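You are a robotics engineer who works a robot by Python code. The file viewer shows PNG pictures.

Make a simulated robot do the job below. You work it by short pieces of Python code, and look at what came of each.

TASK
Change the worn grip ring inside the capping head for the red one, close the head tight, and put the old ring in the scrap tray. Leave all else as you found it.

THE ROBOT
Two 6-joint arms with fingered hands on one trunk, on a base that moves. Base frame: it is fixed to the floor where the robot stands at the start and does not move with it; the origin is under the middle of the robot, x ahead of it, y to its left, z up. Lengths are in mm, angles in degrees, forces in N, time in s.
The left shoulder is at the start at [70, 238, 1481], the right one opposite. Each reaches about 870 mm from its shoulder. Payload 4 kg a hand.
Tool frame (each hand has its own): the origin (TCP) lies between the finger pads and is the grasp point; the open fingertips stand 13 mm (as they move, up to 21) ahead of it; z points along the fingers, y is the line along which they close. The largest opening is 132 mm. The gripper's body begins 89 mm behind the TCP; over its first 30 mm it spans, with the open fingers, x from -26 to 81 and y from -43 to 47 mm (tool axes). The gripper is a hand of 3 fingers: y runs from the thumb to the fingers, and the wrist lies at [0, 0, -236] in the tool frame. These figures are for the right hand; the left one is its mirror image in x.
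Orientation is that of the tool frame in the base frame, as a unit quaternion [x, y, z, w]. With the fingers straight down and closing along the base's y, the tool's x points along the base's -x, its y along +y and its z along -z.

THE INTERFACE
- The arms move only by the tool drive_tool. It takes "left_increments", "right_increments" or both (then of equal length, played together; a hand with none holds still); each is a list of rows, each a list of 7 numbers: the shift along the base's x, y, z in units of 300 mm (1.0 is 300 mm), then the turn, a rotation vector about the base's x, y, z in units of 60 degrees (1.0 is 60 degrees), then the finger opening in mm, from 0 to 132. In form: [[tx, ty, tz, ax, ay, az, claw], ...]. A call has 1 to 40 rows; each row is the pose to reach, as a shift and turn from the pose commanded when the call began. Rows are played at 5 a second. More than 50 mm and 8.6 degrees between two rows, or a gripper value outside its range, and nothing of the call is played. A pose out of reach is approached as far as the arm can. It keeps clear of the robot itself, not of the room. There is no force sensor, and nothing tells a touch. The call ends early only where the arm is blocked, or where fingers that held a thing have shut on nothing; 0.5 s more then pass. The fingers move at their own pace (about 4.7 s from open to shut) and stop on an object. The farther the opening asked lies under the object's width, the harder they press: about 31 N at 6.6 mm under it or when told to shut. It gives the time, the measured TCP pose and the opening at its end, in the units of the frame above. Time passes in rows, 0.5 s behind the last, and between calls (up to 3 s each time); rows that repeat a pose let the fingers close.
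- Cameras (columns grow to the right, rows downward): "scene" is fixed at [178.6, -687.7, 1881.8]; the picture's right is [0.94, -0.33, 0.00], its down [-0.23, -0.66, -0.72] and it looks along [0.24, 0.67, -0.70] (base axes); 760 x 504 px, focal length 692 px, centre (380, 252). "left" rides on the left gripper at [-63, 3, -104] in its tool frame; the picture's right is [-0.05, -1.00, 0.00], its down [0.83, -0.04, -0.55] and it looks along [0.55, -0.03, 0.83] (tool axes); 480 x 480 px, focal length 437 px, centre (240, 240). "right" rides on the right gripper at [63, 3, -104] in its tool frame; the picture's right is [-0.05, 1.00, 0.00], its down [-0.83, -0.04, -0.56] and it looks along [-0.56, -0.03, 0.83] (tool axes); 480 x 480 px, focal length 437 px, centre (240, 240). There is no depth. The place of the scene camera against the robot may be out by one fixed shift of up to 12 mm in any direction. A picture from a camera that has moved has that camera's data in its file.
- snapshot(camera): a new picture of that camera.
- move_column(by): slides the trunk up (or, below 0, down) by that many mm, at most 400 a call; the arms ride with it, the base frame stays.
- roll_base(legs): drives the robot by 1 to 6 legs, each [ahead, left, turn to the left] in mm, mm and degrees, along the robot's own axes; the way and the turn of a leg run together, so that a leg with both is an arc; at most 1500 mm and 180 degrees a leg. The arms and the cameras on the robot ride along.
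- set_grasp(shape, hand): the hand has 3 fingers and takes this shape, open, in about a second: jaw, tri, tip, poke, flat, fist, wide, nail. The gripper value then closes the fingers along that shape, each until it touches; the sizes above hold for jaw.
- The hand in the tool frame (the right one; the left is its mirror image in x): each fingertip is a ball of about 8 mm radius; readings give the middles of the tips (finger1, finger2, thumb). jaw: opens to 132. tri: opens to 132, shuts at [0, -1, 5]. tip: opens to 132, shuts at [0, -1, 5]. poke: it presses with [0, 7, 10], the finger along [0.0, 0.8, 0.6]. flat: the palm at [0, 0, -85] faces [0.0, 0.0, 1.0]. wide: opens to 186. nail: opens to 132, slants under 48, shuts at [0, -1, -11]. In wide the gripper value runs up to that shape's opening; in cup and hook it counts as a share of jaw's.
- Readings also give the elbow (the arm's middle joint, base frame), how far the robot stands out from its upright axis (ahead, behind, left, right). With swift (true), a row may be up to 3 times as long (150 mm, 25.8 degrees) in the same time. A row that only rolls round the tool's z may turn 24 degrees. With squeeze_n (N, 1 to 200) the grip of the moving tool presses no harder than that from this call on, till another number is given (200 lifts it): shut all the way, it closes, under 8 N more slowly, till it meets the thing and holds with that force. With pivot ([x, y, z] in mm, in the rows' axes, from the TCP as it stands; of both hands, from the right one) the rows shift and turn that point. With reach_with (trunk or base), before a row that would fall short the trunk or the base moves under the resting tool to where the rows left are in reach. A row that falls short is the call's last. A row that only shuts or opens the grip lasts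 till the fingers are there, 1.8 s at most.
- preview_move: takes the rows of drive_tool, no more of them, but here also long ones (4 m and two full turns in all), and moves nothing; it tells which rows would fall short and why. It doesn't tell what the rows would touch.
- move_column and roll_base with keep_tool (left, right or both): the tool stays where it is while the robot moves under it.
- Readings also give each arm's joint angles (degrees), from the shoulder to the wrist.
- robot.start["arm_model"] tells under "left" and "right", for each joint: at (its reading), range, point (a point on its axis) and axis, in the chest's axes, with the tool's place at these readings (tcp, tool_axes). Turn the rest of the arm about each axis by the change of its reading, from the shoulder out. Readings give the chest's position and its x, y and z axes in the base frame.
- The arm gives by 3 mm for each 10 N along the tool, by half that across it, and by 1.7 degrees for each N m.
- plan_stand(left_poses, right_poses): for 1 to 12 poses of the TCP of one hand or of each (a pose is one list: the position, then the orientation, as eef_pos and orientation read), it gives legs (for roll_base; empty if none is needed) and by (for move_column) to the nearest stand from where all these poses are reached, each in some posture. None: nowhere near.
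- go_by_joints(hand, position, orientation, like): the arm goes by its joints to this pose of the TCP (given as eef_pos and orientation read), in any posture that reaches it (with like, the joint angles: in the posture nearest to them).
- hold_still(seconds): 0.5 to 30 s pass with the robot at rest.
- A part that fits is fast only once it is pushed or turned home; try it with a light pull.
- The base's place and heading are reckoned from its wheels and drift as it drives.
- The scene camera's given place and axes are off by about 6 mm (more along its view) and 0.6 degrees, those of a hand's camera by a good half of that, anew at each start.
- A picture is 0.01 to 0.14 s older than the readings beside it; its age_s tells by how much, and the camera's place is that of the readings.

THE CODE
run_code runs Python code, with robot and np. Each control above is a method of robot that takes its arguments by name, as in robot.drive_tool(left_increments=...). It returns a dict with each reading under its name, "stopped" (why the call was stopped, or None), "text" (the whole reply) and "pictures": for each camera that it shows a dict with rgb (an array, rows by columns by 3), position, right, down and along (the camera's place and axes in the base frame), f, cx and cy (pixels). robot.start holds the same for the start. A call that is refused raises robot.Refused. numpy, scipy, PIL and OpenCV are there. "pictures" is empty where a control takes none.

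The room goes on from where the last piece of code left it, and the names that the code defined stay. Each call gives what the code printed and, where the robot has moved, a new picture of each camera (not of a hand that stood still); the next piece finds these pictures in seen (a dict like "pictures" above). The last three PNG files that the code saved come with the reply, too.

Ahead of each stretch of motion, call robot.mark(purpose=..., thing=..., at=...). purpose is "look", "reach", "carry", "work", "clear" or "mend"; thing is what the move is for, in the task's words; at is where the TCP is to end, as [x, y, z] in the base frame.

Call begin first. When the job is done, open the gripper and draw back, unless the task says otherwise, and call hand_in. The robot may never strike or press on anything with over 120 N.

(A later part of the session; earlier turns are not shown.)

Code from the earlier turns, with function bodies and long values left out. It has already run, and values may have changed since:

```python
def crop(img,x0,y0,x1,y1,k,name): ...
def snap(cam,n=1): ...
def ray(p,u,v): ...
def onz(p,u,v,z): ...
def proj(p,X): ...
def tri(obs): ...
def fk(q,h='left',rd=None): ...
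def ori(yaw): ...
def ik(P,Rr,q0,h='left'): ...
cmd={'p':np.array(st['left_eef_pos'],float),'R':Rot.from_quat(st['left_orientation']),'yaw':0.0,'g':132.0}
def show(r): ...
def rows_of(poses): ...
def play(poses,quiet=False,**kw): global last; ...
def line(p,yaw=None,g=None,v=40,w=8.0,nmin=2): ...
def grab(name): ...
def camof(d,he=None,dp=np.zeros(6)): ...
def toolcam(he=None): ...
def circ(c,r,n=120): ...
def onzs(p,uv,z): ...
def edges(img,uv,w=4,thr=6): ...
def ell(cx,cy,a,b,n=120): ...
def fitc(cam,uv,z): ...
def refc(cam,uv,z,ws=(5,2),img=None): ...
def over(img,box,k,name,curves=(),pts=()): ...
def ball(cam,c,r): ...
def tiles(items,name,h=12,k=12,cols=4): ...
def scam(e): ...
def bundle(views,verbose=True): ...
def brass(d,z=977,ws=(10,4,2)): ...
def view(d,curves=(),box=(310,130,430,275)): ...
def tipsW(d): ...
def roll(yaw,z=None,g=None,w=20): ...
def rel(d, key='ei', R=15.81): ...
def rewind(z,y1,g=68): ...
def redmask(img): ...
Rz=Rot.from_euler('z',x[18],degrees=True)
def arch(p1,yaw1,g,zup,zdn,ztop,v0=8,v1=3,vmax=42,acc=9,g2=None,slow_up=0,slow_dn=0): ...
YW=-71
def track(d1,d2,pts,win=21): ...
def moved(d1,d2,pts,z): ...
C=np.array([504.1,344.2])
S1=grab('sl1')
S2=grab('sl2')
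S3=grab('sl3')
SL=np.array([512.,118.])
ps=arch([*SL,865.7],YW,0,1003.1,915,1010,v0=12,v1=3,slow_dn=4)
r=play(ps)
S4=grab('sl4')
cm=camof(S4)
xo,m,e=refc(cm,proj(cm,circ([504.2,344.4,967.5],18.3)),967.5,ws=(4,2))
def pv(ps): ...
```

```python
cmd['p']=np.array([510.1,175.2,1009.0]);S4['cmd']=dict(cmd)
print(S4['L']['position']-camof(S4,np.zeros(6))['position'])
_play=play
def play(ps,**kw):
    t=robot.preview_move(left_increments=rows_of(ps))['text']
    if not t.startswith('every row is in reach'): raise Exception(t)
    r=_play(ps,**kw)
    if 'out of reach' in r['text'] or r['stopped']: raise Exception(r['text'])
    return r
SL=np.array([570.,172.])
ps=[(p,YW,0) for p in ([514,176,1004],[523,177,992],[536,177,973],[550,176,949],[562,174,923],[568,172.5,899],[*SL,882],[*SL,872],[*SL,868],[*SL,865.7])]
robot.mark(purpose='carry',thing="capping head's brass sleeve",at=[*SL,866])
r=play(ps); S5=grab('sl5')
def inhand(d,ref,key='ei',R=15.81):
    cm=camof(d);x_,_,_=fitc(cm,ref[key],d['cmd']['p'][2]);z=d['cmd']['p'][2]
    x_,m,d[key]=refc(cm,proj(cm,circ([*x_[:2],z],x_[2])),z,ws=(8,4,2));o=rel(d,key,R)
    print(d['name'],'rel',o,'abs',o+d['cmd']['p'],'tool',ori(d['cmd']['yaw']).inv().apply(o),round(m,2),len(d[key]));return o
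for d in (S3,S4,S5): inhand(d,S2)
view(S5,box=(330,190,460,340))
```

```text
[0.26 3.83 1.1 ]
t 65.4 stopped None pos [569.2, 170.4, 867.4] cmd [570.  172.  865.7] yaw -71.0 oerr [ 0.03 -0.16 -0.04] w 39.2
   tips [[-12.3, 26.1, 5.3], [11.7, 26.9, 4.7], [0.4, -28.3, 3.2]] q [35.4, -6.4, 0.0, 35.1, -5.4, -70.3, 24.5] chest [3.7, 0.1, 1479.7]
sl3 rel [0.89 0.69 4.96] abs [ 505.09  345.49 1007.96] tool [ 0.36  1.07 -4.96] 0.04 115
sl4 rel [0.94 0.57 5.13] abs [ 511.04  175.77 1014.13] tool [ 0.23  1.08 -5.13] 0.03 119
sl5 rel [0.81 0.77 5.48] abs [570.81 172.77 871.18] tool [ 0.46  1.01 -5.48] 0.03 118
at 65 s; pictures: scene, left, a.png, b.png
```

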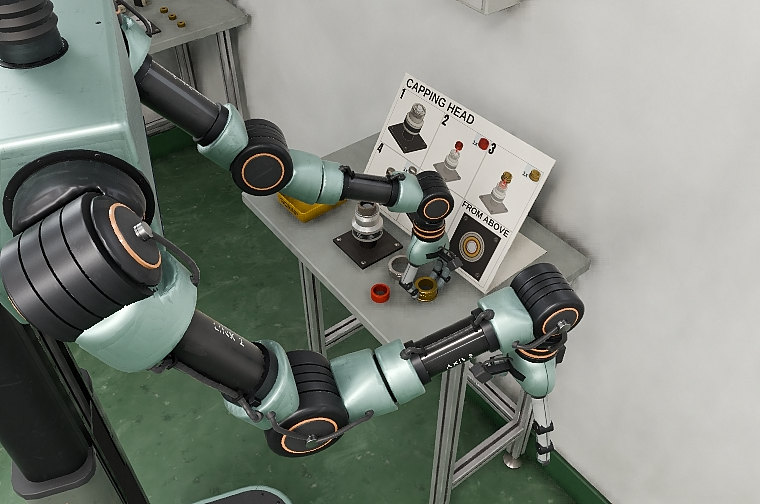

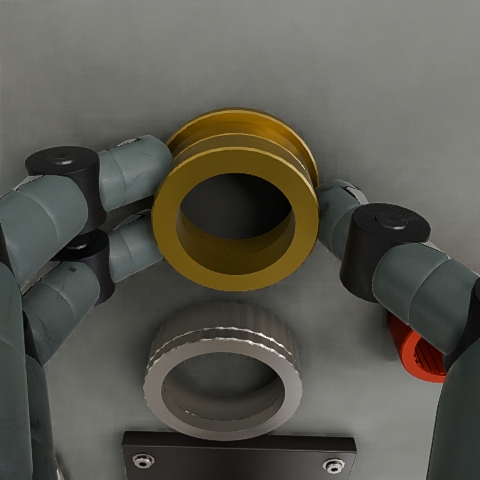

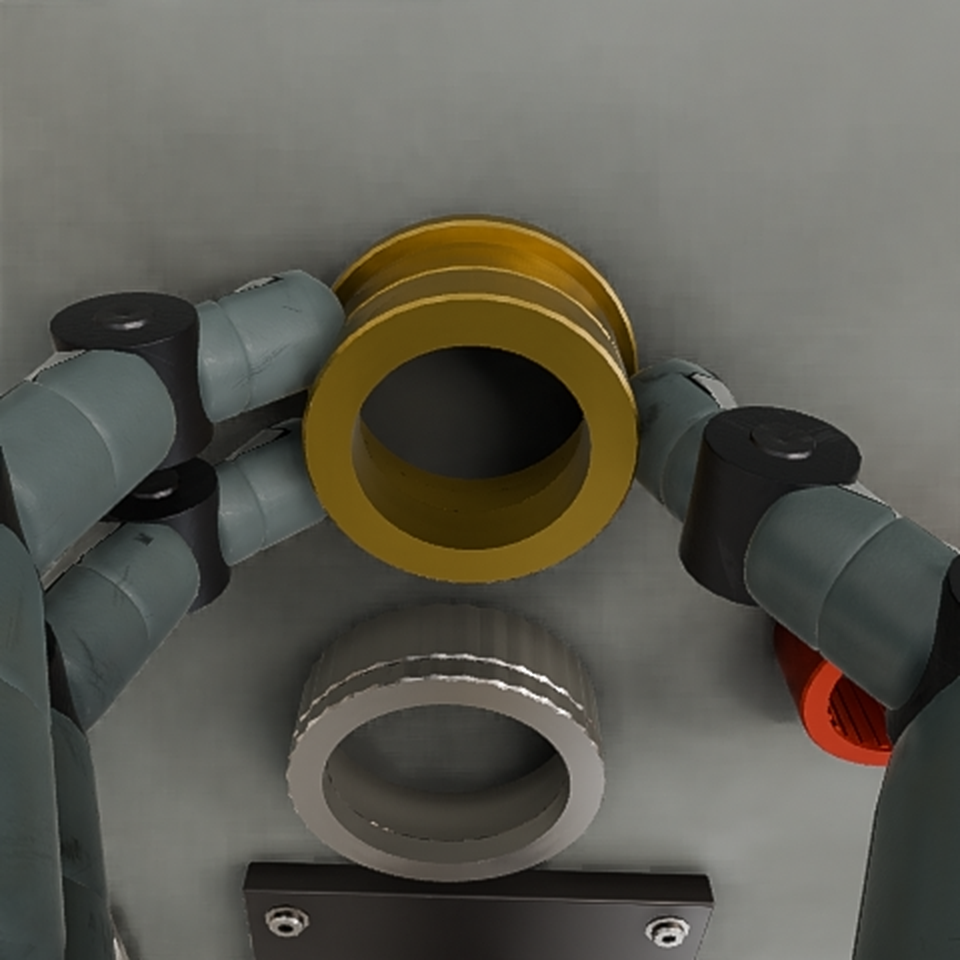

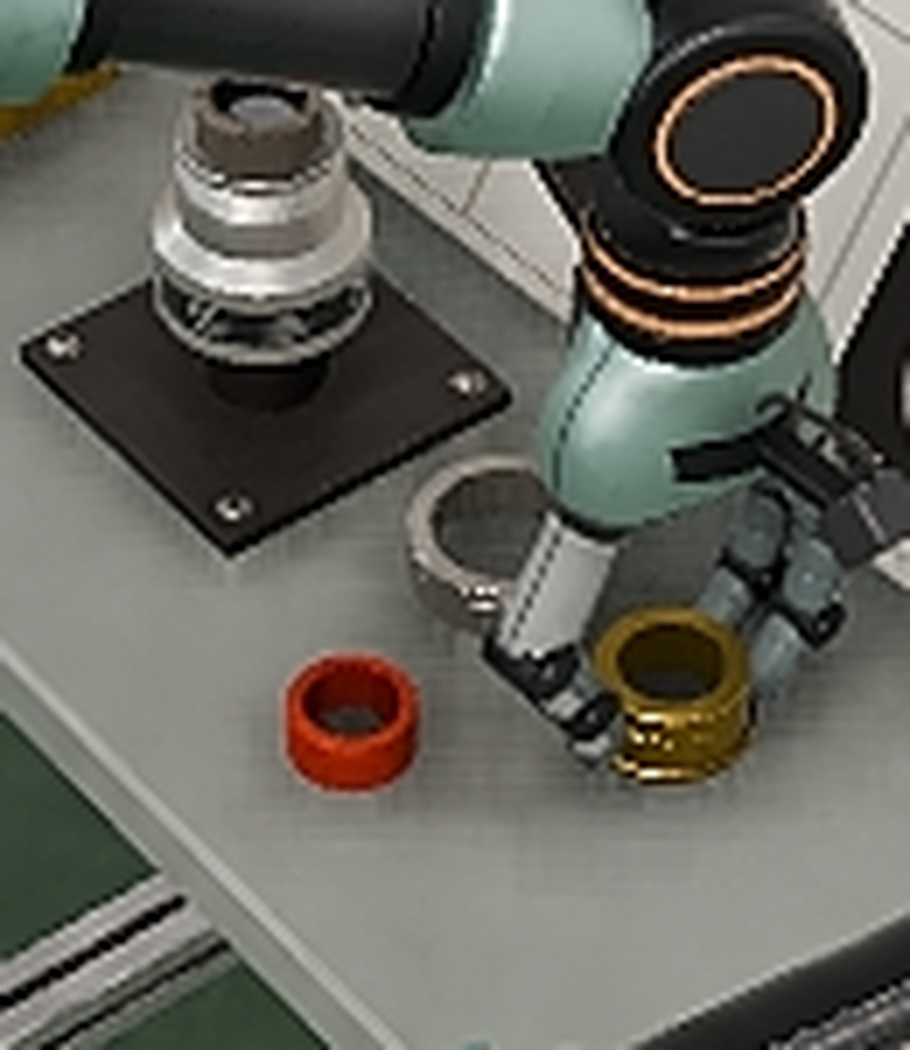

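```python
robot.mark(purpose='clear',thing="capping head's brass sleeve",at=[*SL,866])
r=play([([*SL,865.7],YW,56)]); S6=grab('sl6');inhand(S6,S2)
ps=arch([*C,972],YW,56,895,984,1012,v0=10,v1=6,slow_up=12,slow_dn=4,g2=52)
for p in ps: print(p)
robot.mark(purpose='reach',thing="worn grip ring",at=[*C,972])
r=play(ps); O1=grab('old1')
cm=camof(O1)
over(O1['L']['rgb'],(130,40,350,280),5,'a.png',[proj(cm,circ([504.2,344.4,z],r_,100)) for z,r_ in [(967.5,18.3),(954.5,25),(954.5,19)]])
```

```text
t 66.5 stopped None pos [568.2, 172.7, 867.7] cmd [570.  172.  865.7] yaw -71.0 oerr [-0.07 -0.09 -0.04] w 55.3
   tips [[-11.9, 35.8, 5.4], [12.2, 36.3, 5.2], [-0.3, -35.6, 4.0]] q [35.4, -6.3, 0.0, 34.9, -5.4, -70.2, 24.5] chest [4.8, -0.0, 1480.5]
sl6 rel [1.24 0.3  6.73] abs [571.24 172.3  872.43] tool [-0.12  1.27 -6.73] 0.03 119
(array([570.  , 172.  , 872.67]), -71.0, 56)
(array([570.  , 172.  , 883.37]), -71.0, 56)
(array([569.98, 172.04, 901.41]), -71.0, 52)
(array([569.55, 173.19, 927.87]), -71.0, 52)
(array([567.61, 178.24, 962.35]), -71.0, 52)
(array([561.41, 194.45, 998.56]), -71.0, 52)
(array([ 548.24,  228.87, 1012.  ]), -71.0, 52)
(array([ 534.37,  265.11, 1012.  ]), -71.0, 52)
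(array([ 522.57,  295.94, 1011.97]), -71.0, 52)
(array([ 512.96,  321.04, 1008.98]), -71.0, 52)
(array([506.29, 338.48, 999.57]), -71.0, 52)
(array([504.12, 344.14, 985.92]), -71.0, 52)
(array([504.1 , 344.2 , 976.57]), -71.0, 52)
(array([504.1, 344.2, 972. ]), -71.0, 52)
t 69.7 stopped None pos [502.3, 344.9, 972.7] cmd [504.1 344.2 972. ] yaw -71.0 oerr [-0.23 -0.12 -0.04] w 52.4
   tips [[-12.7, 32.9, 4.8], [12.0, 34.1, 5.2], [-0.6, -35.4, 4.0]] q [15.6, 15.8, 0.0, 82.8, 15.6, -98.4, 17.0] chest [4.0, 0.5, 1481.5]
at 70 s; pictures: scene, left, a.png
```

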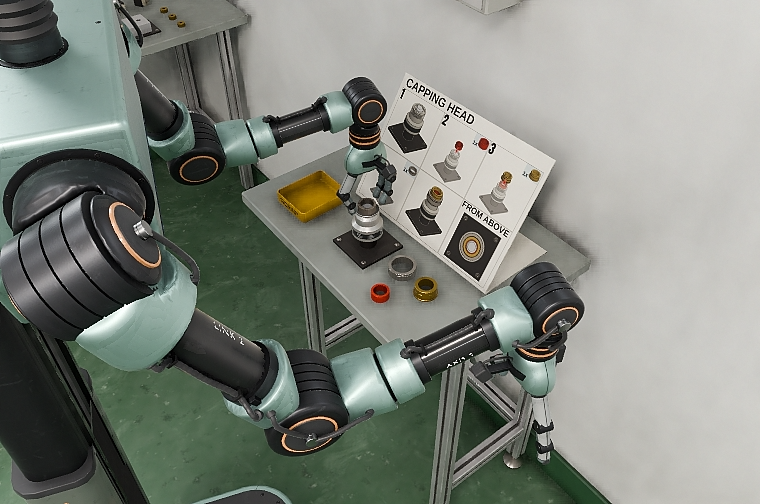

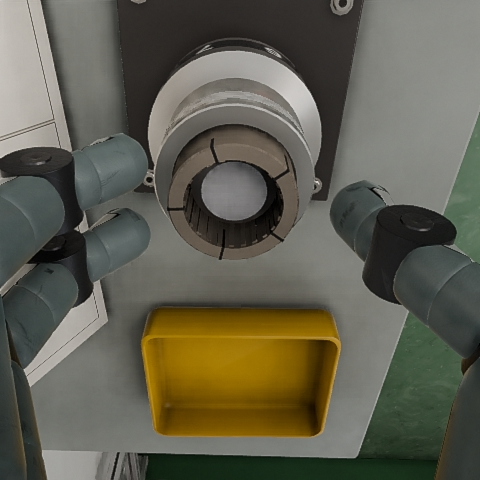

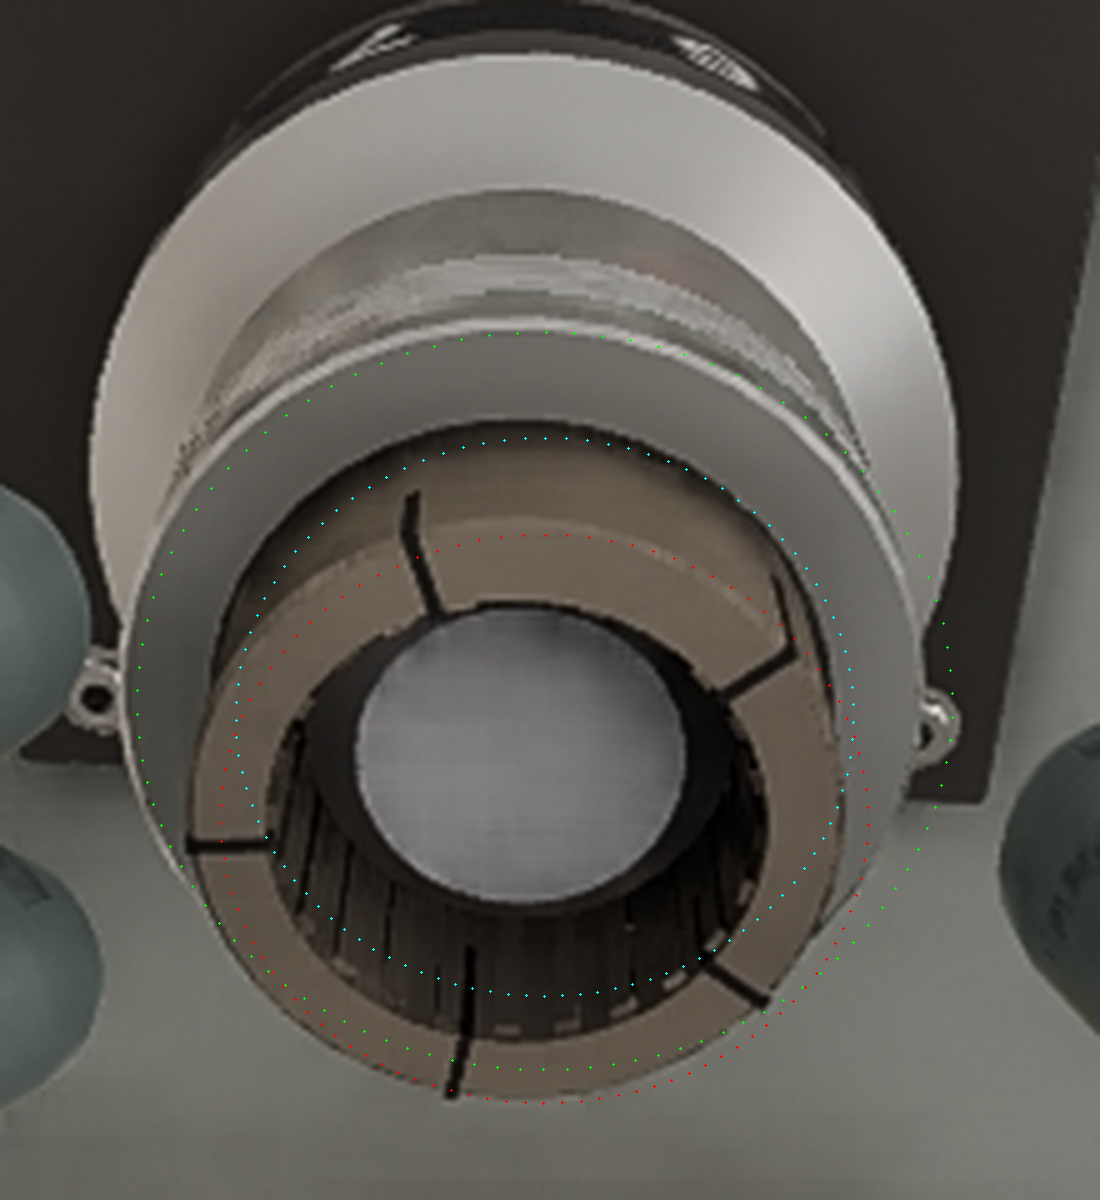

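```python
print(moved(S1,O1,[(343,6),(149,179),(327,199),(140,2)],855))
x1,m,O1['ro']=refc(cm,ell(130+517/5,40+810/5,65.5,58.5),967.5,ws=(3,1.5));print(x1,m,len(O1['ro']))
x2,m,O1['disc']=refc(cm,ell(130+522/5,40+755/5,33,29.5),955,ws=(3,1.5));print(x2,m,len(O1['disc']))
e=edges(cm['rgb'],proj(cm,circ([505.6,344.6,953.6],19.4,200)),3);e=e[e[:,1]<170];O1['pk']=e;print(fitc(cm,e,953.6)[:2])
e=edges(cm['rgb'],proj(cm,circ([505.6,344.6,918],33,200)),8);e=e[e[:,1]<150];O1['sh']=fitc(cm,e,918)[2];print(fitc(cm,e,918)[:2])
for z in (964,966,968): print(z,fitc(cm,O1['ro'],z)[0])
over(O1['L']['rgb'],(130,40,350,280),5,'a.png',[O1[k] for k in ('ro','disc','pk','sh')])
for z in (876,880): print([onz(cm,u,v,z) for u,v in [(142,338),(341,340),(324,437),(155,436)]])
print([onz(cm,u,v,849.3) for u,v in [(150,308),(332,310)]])
```

```text
(array([-0.92,  0.3 ,  0.16]), np.float64(0.3160478537941174))
[505.93 344.4   18.64] 0.03642083347969027 101
[505.1  346.18  10.18] 0.025293673507414738 105
(array([505.74, 344.46,  19.25]), np.float64(0.02363657372958272))
(array([505.79, 344.66,  32.6 ]), np.float64(0.03940429891388675))
964 [505.26 346.23  19.24]
966 [505.64 345.18  18.9 ]
968 [506.02 344.14  18.55]
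[array([507.83, 503.87, 876.  ]), array([388.08, 457.92, 876.  ]), array([348.  , 557.01, 876.  ]), array([470.82, 604.67, 876.  ])]
[array([508.21, 499.55, 880.  ]), array([390.85, 454.51, 880.  ]), array([351.57, 551.62, 880.  ]), array([471.94, 598.33, 880.  ])]
[array([507.7 , 502.21, 849.3 ]), array([389.8 , 457.04, 849.3 ])]
at 70 s; pictures: a.png
```

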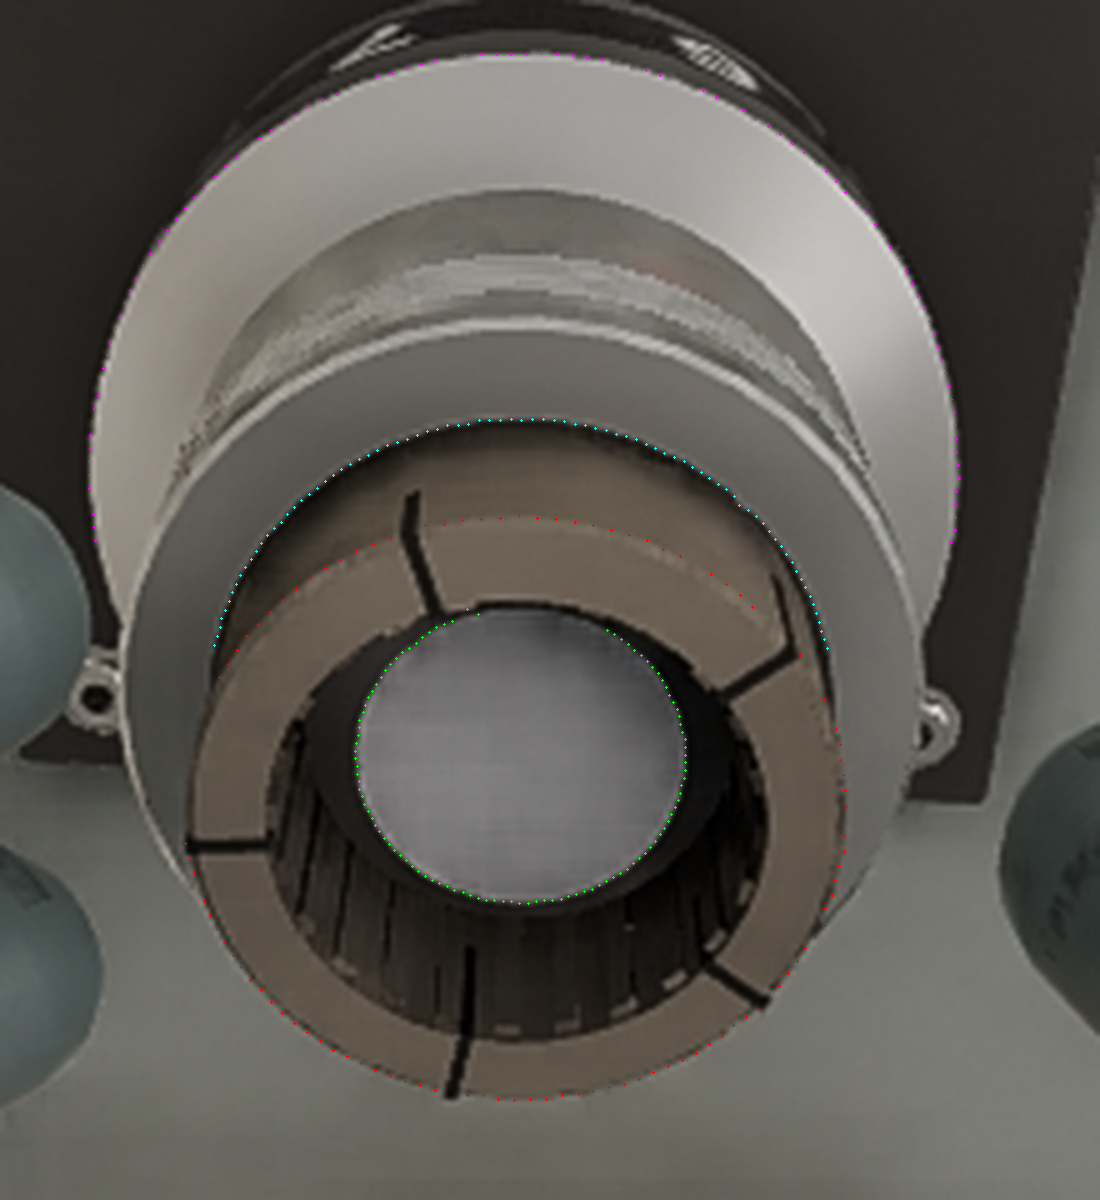

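```python
CO=np.array([504.6,344.1])
robot.mark(purpose='reach',thing="worn grip ring",at=[*CO,967.3])
r=play([([*CO,969],YW,48),([*CO,967.3],YW,48),([*CO,967.3],YW,0)],squeeze_n=14); O2=grab('old2');inhand(O2,O1,'ro',18.65)
robot.mark(purpose='carry',thing="worn grip ring",at=[*CO,985])
r=play([([*CO,z],YW,0) for z in (969,973,978,985)]); O3=grab('old3');inhand(O3,O2,'ro',18.65)
view(O3,box=(330,150,460,300));crop(O2['L']['rgb'],0,0,480,480,2,'c.png')
```

```text
t 71.6 stopped None pos [503.6, 344.0, 968.5] cmd [504.6 344.1 967.3] yaw -71.0 oerr [-0.13 -0.19  0.06] w 30.0
   tips [[-11.9, 24.0, 6.6], [12.3, 25.2, 6.8], [0.3, -24.6, 4.4]] q [15.9, 15.5, 0.0, 81.7, 15.1, -97.5, 16.8] chest [4.2, 0.5, 1481.5]
old2 rel [ 3.35 -3.02  0.68] abs [507.95 341.08 967.98] tool [-3.94  2.18 -0.68] 0.24 55
t 72.8 stopped None pos [503.1, 343.7, 985.9] cmd [504.6 344.1 985. ] yaw -71.0 oerr [ 0.03 -0.16 -0.04] w 29.0
   tips [[-11.9, 22.5, 4.9], [11.8, 23.7, 6.3], [0.1, -22.7, 3.6]] q [16.0, 16.2, 0.0, 84.5, 15.9, -100.4, 17.4] chest [4.1, 0.5, 1481.5]
old3 rel [ 5.25 -5.53  4.23] abs [509.85 338.57 989.23] tool [-6.94  3.17 -4.23] 0.19 47
at 73 s; pictures: scene, left, a.png, b.png, c.png
```

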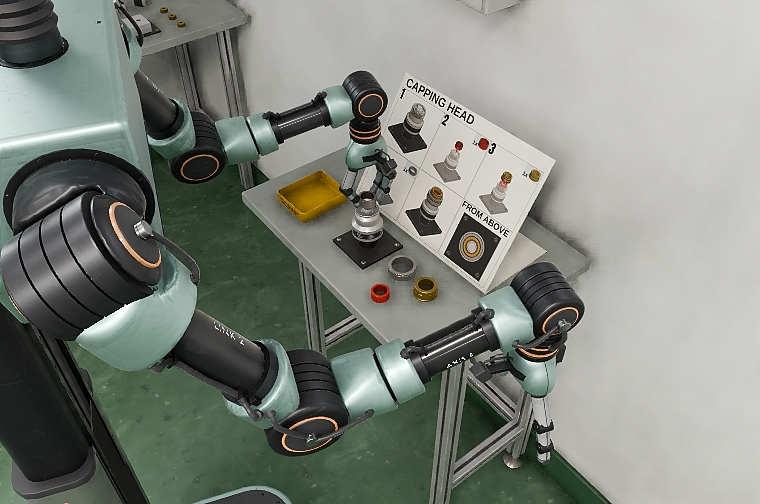

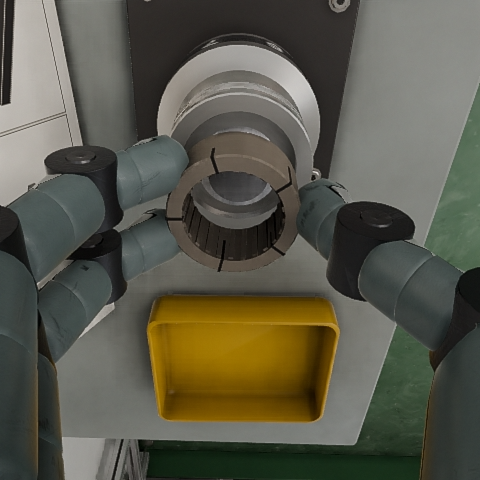

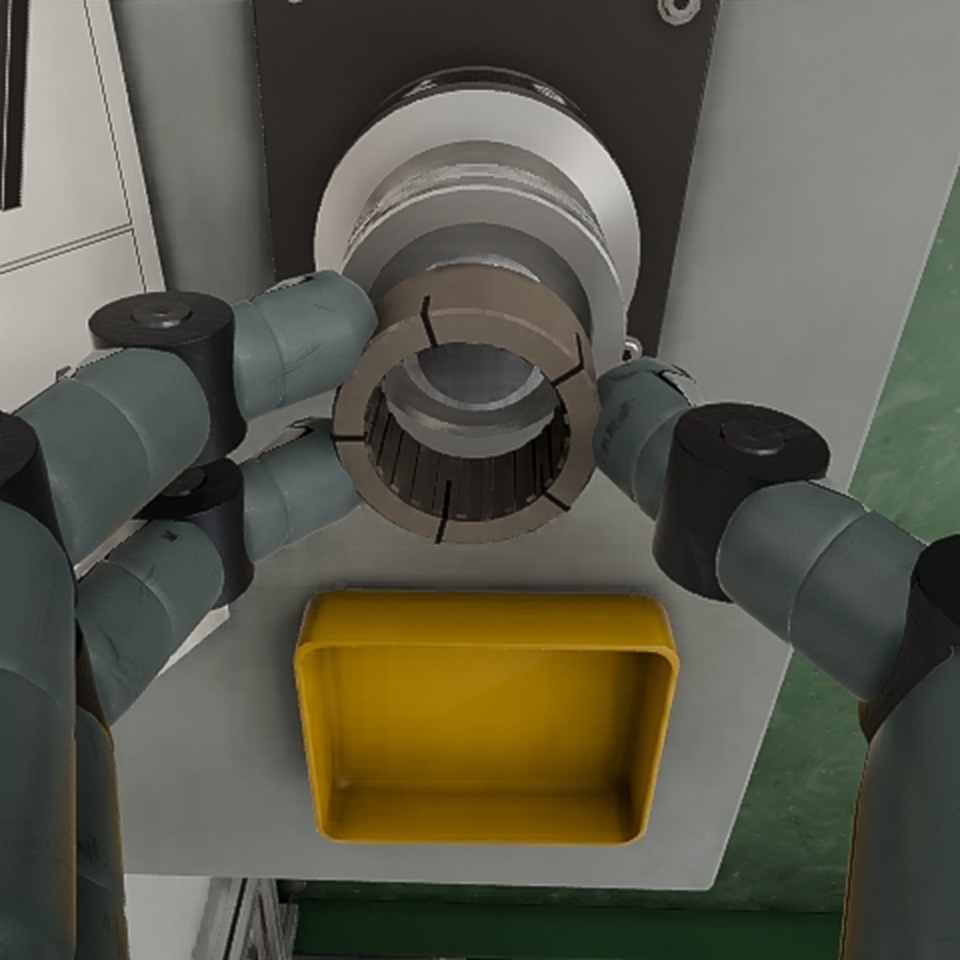

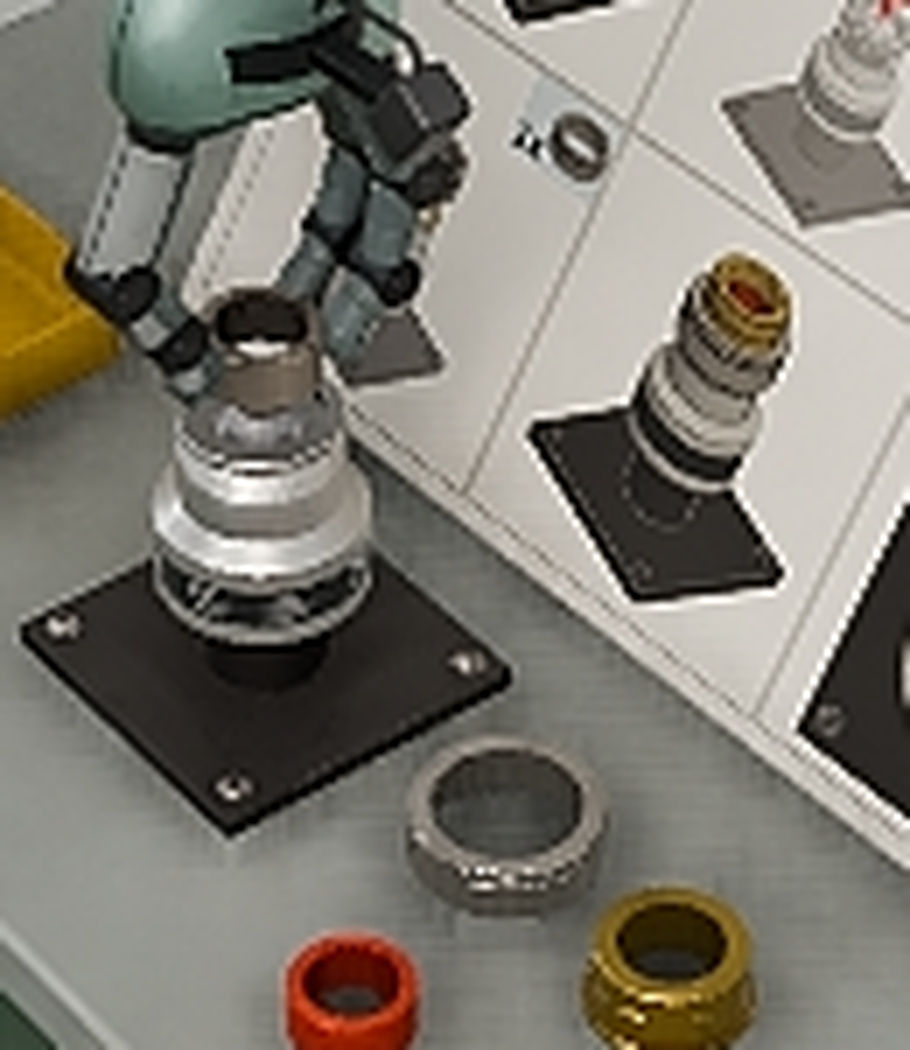

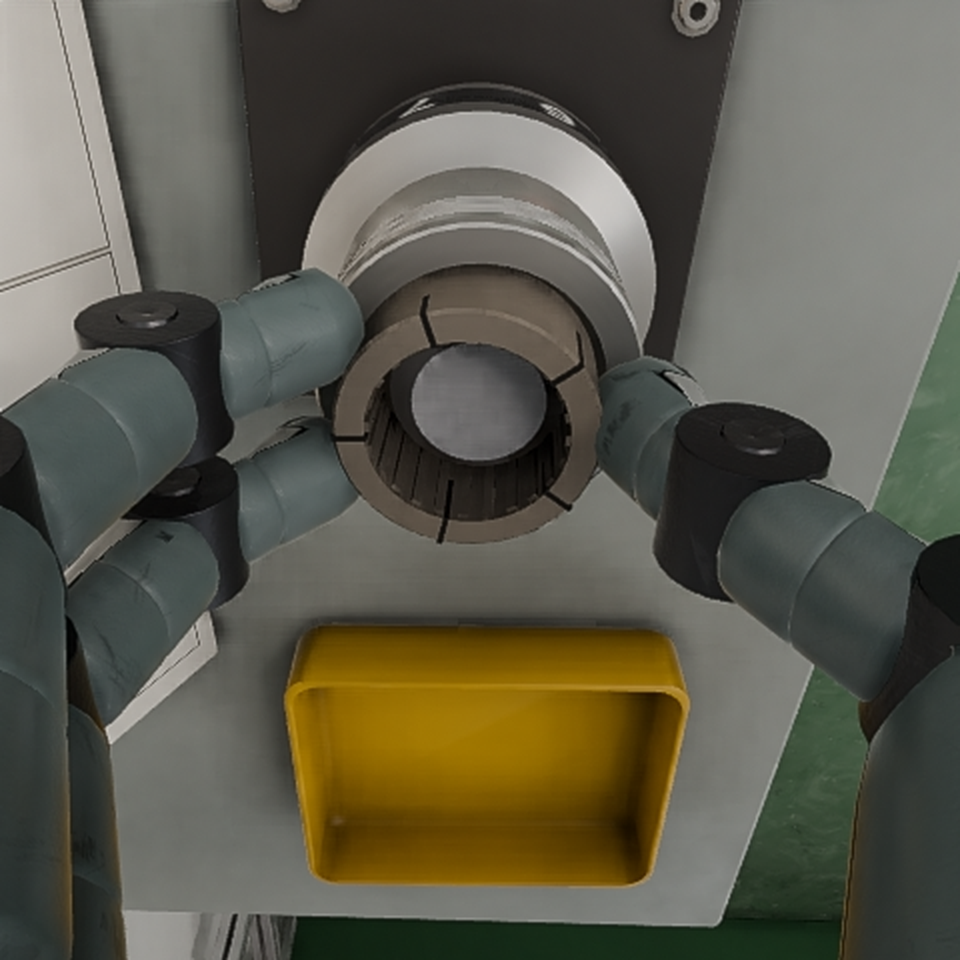

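```python
def ringrel(d,init=(233.5,213,67,58.5),R=18.65,ws=(3,1.5)):
    x_,m,d['ro']=refc(camof(d),ell(*init),d['cmd']['p'][2],ws=ws);o=rel(d,'ro',R)
    print(d['name'],'rel',o,'abs',o+d['cmd']['p'],'tool',ori(d['cmd']['yaw']).inv().apply(o),round(m,2),len(d['ro']));return o
ringrel(O2);ringrel(O3)
TR=np.array([432.,526.])
ps=arch([*TR,871.5],YW,0,985.1,910,994,v0=12,v1=3,slow_dn=4)
for p in ps: print(p)
robot.mark(purpose='carry',thing="old ring to the scrap tray",at=[*TR,871.5])
r=play(ps); O4=grab('old4');ringrel(O4)
view(O4,box=(260,120,390,270))
```

```text
old2 rel [ 0.88  1.3  -0.22] abs [505.48 345.4  967.08] tool [0.95 1.26 0.22] 0.1 101
old3 rel [ 0.81  1.69 -0.6 ] abs [505.41 345.79 984.4 ] tool [1.34 1.31 0.6 ] 0.06 85
(array([502.91, 348.32, 989.48]), -71.0, 0)
(array([497.58, 361.69, 992.48]), -71.0, 0)
(array([489.19, 382.7 , 993.85]), -71.0, 0)
(array([477.84, 411.14, 994.  ]), -71.0, 0)
(array([463.77, 446.4 , 994.  ]), -71.0, 0)
(array([449.15, 483.03, 993.42]), -71.0, 0)
(array([437.72, 511.66, 975.43]), -71.0, 0)
(array([433.29, 522.78, 946.89]), -71.0, 0)
(array([432.1 , 525.74, 921.51]), -71.0, 0)
(array([432.  , 526.  , 901.47]), -71.0, 0)
(array([432.  , 526.  , 886.98]), -71.0, 0)
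(array([432.  , 526.  , 878.05]), -71.0, 0)
(array([432.  , 526.  , 874.24]), -71.0, 0)
(array([432. , 526. , 871.5]), -71.0, 0)
t 76.0 stopped None pos [430.0, 526.1, 872.6] cmd [432.  526.  871.5] yaw -71.0 oerr [-0.13 -0.19 -0.2 ] w 29.0
   tips [[-11.9, 22.5, 4.9], [11.8, 23.7, 6.3], [0.1, -22.7, 3.6]] q [11.8, 33.5, 0.0, 55.9, 34.6, -72.9, 0.0] chest [2.3, 0.7, 1479.2]
old4 rel [ 0.86  1.42 -0.29] abs [432.86 527.42 871.21] tool [1.06 1.27 0.29] 0.09 106
at 76 s; pictures: scene, left, a.png, b.png
```

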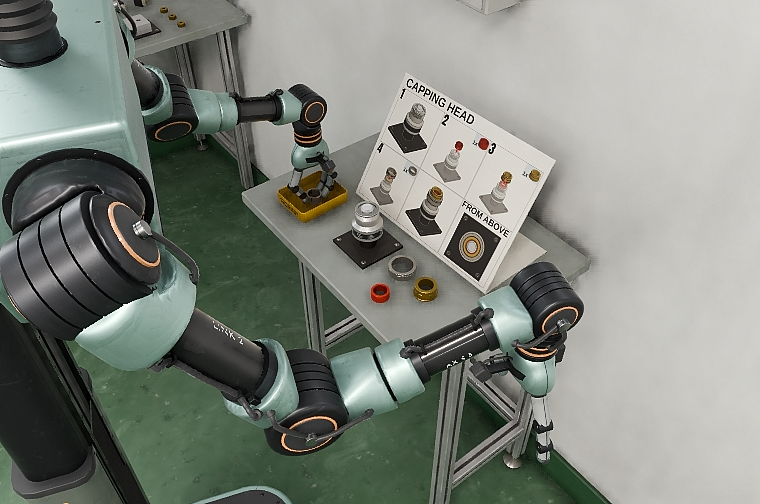

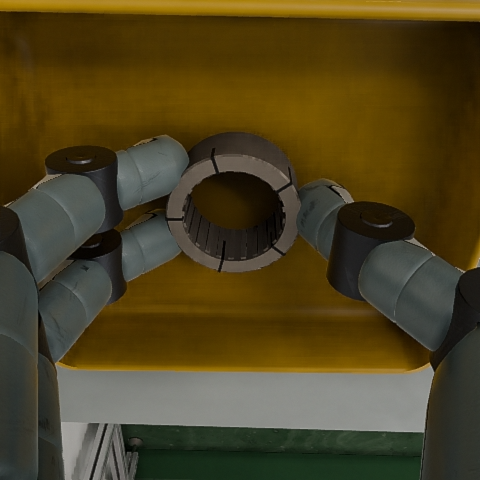

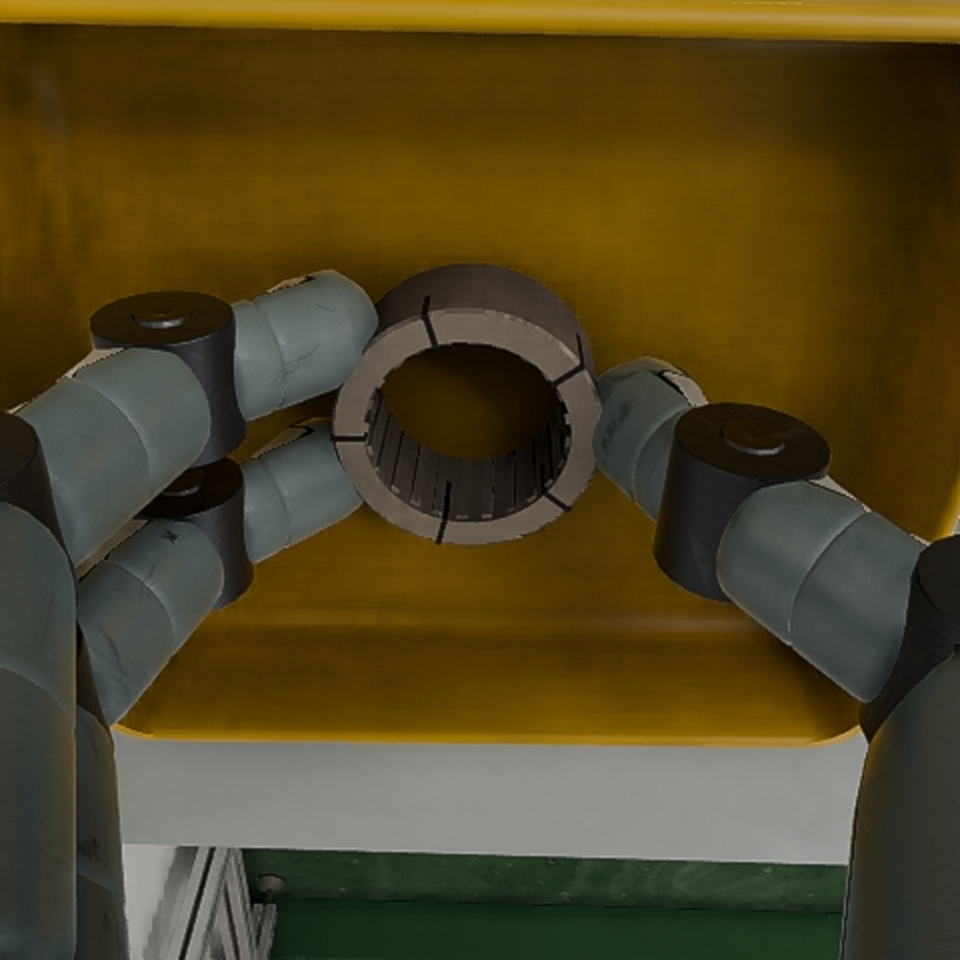

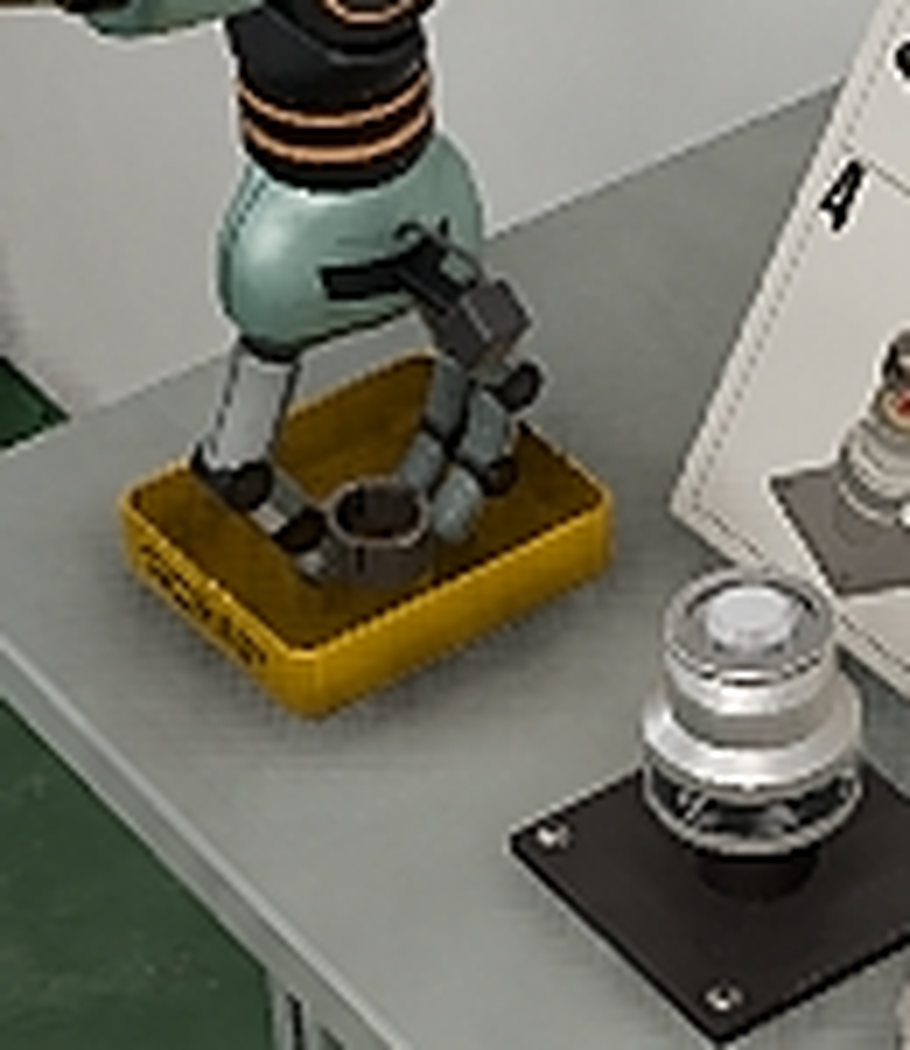

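```python
robot.mark(purpose='clear',thing="old ring in the scrap tray",at=[*TR,870.5])
r=play([([*TR,870.5],YW,0),([*TR,870.5],YW,50)]); O5=grab('old5');ringrel(O5,ws=(5,3,1.5))
RR=np.array([480.6,192.])
ps=arch([*RR,872],YW,50,905,915,998,v0=12,v1=6,slow_up=8,slow_dn=4)
for p in ps: print(p)
robot.mark(purpose='reach',thing="red ring",at=[*RR,872])
r=play(ps); R1=grab('red1')
view(R1,box=(330,190,460,340))
```

```text
t 77.3 stopped None pos [430.3, 526.3, 870.2] cmd [432.  526.  870.5] yaw -71.0 oerr [-0.23 -0.12 -0.04] w 48.6
   tips [[-12.2, 33.6, 6.6], [12.1, 33.1, 5.3], [-0.1, -34.1, 3.1]] q [11.9, 33.4, 0.0, 55.5, 34.5, -72.7, -0.1] chest [2.6, 0.8, 1479.2]
old5 rel [0.58 1.14 1.05] abs [432.58 527.14 871.55] tool [ 0.89  0.92 -1.05] 0.07 107
(array([432.  , 526.  , 877.44]), -71.0, 50)
(array([432.  , 526.  , 892.24]), -71.0, 50)
(array([432.03, 525.83, 915.19]), -71.0, 50)
(array([432.51, 522.52, 946.1 ]), -71.0, 50)
(array([434.64, 507.88, 981.36]), -71.0, 50)
(array([439.67, 473.3 , 997.98]), -71.0, 50)
(array([445.43, 433.7 , 998.  ]), -71.0, 50)
(array([451.19, 394.1 , 998.  ]), -71.0, 50)
(array([456.96, 354.49, 998.  ]), -71.0, 50)
(array([462.72, 314.89, 998.  ]), -71.0, 50)
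(array([468.48, 275.29, 998.  ]), -71.0, 50)
(array([474.24, 235.73, 997.11]), -71.0, 50)
(array([478.64, 205.46, 977.03]), -71.0, 50)
(array([480.23, 194.58, 947.18]), -71.0, 50)
(array([480.59, 192.08, 921.04]), -71.0, 50)
(array([480.6 , 192.  , 900.46]), -71.0, 50)
(array([480.6 , 192.  , 885.61]), -71.0, 50)
(array([480.6 , 192.  , 876.47]), -71.0, 50)
(array([480.6, 192. , 872. ]), -71.0, 50)
t 81.4 stopped None pos [479.4, 190.7, 872.4] cmd [480.6 192.  872. ] yaw -71.0 oerr [-0.07 -0.09 -0.04] w 49.1
   tips [[-12.2, 33.6, 6.6], [12.1, 33.1, 5.3], [-0.1, -34.1, 3.1]] q [12.0, -5.9, 0.0, 71.5, -5.7, -83.4, 20.9] chest [4.2, -0.1, 1480.5]
at 81 s; pictures: scene, left, a.png, b.png
```

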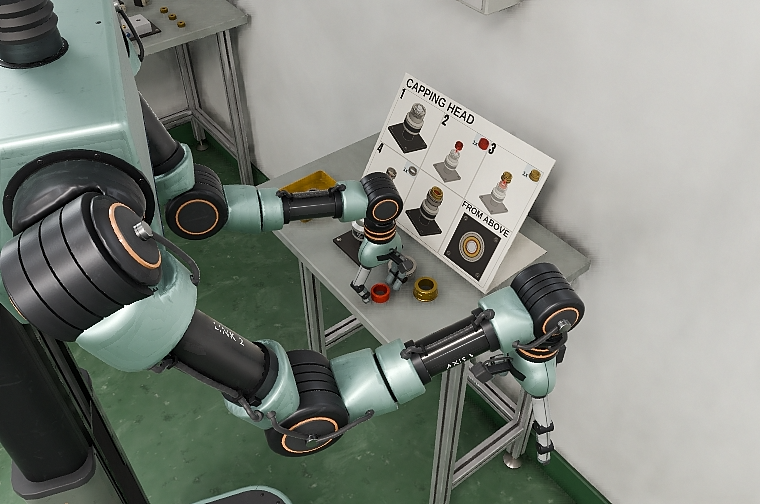

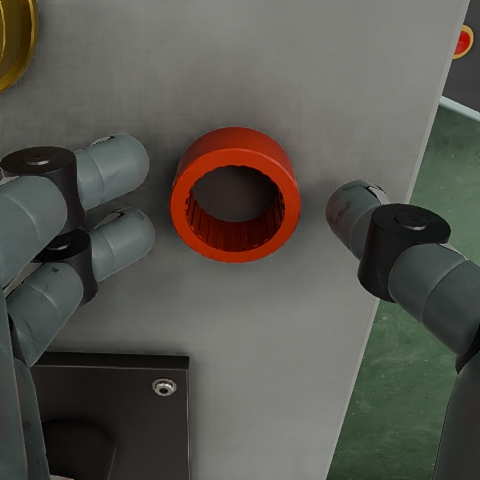

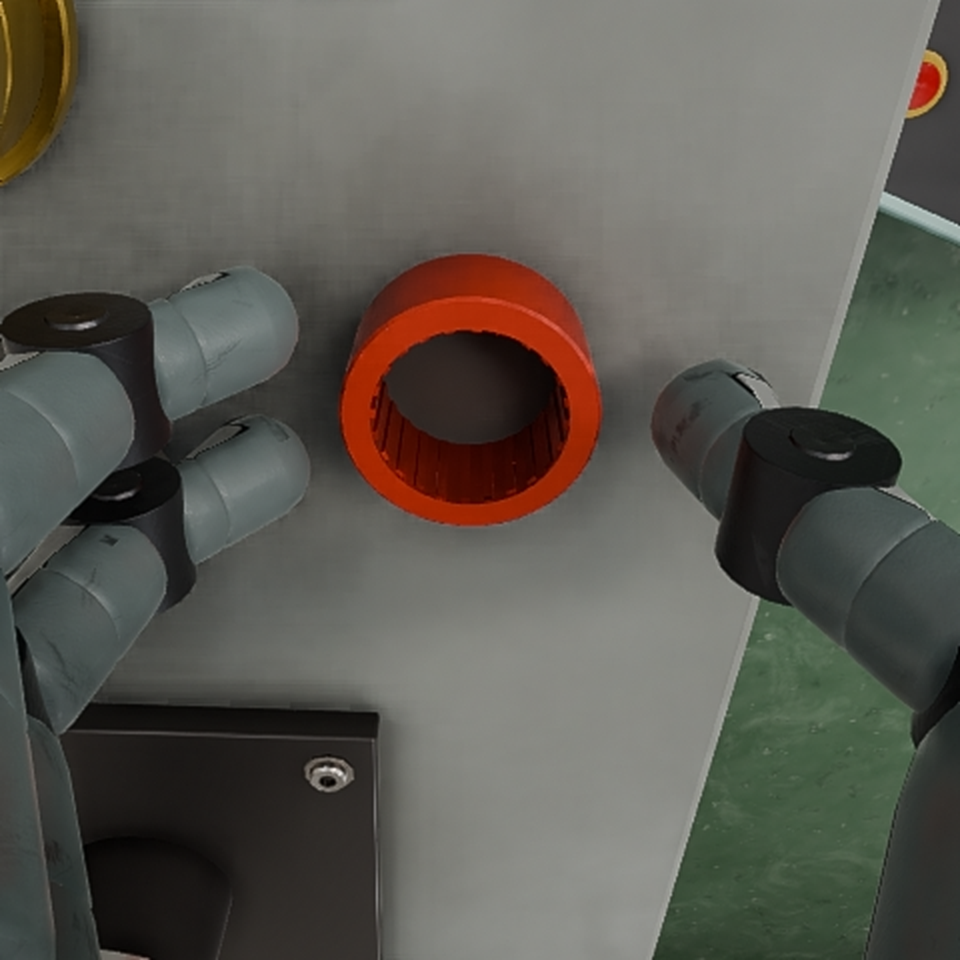

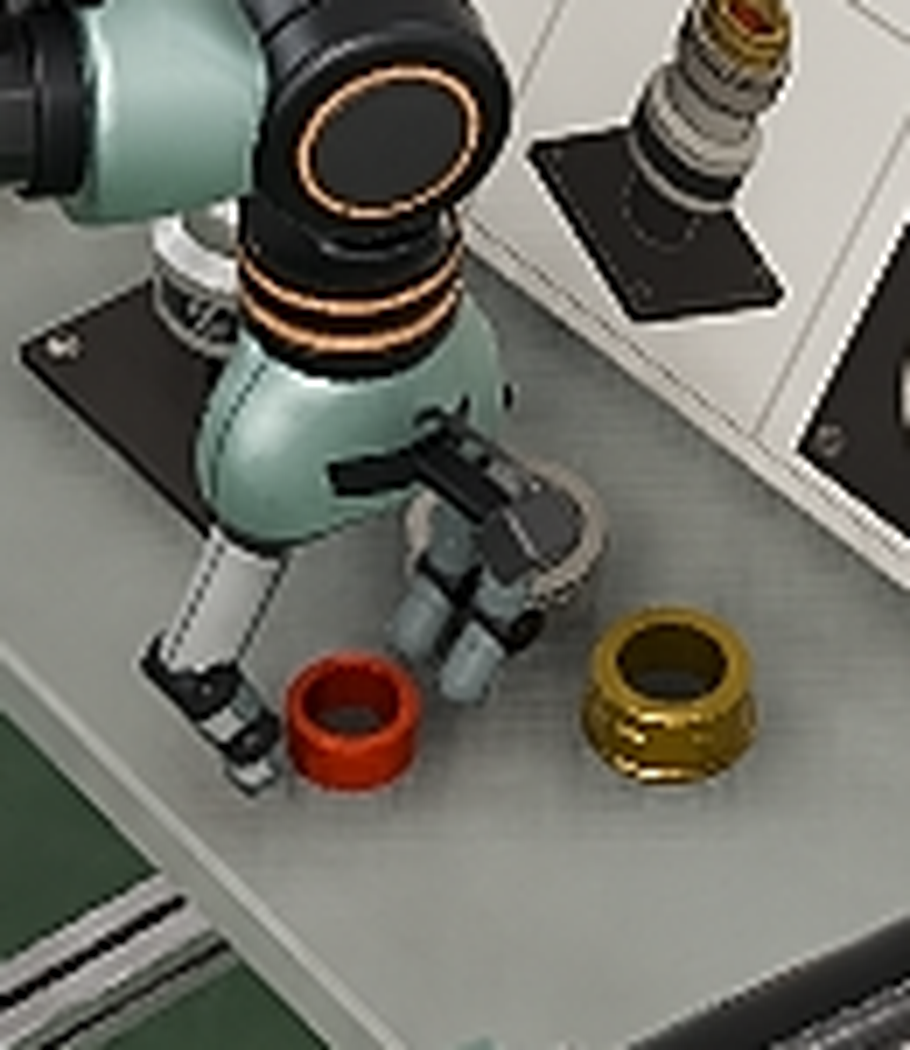

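```python
o=ringrel(R1,(235.5,205.5,65,57.5));cm=camof(R1);c=o+cmd['p']
over(R1['L']['rgb'],(150,110,320,280),6,'a.png',[R1['ro'],proj(cm,circ(c-[0,0,18],18.65)),proj(cm,circ(c-[0,0,18],14.3)),proj(cm,circ(c,14.3))])
o=rel(O4,'ro',18.65);cm=camof(O4);c=o+O4['cmd']['p']
over(O4['L']['rgb'],(150,110,320,280),6,'b.png',[O4['ro'],proj(cm,circ(c-[0,0,18],18.65)),proj(cm,circ(c-[0,0,18],14.3)),proj(cm,circ(c,14.3))])
```

```text
red1 rel [ 0.68  1.48 -5.13] abs [481.28 193.48 866.87] tool [1.18 1.13 5.13] 0.07 112
at 81 s; pictures: a.png, b.png
```

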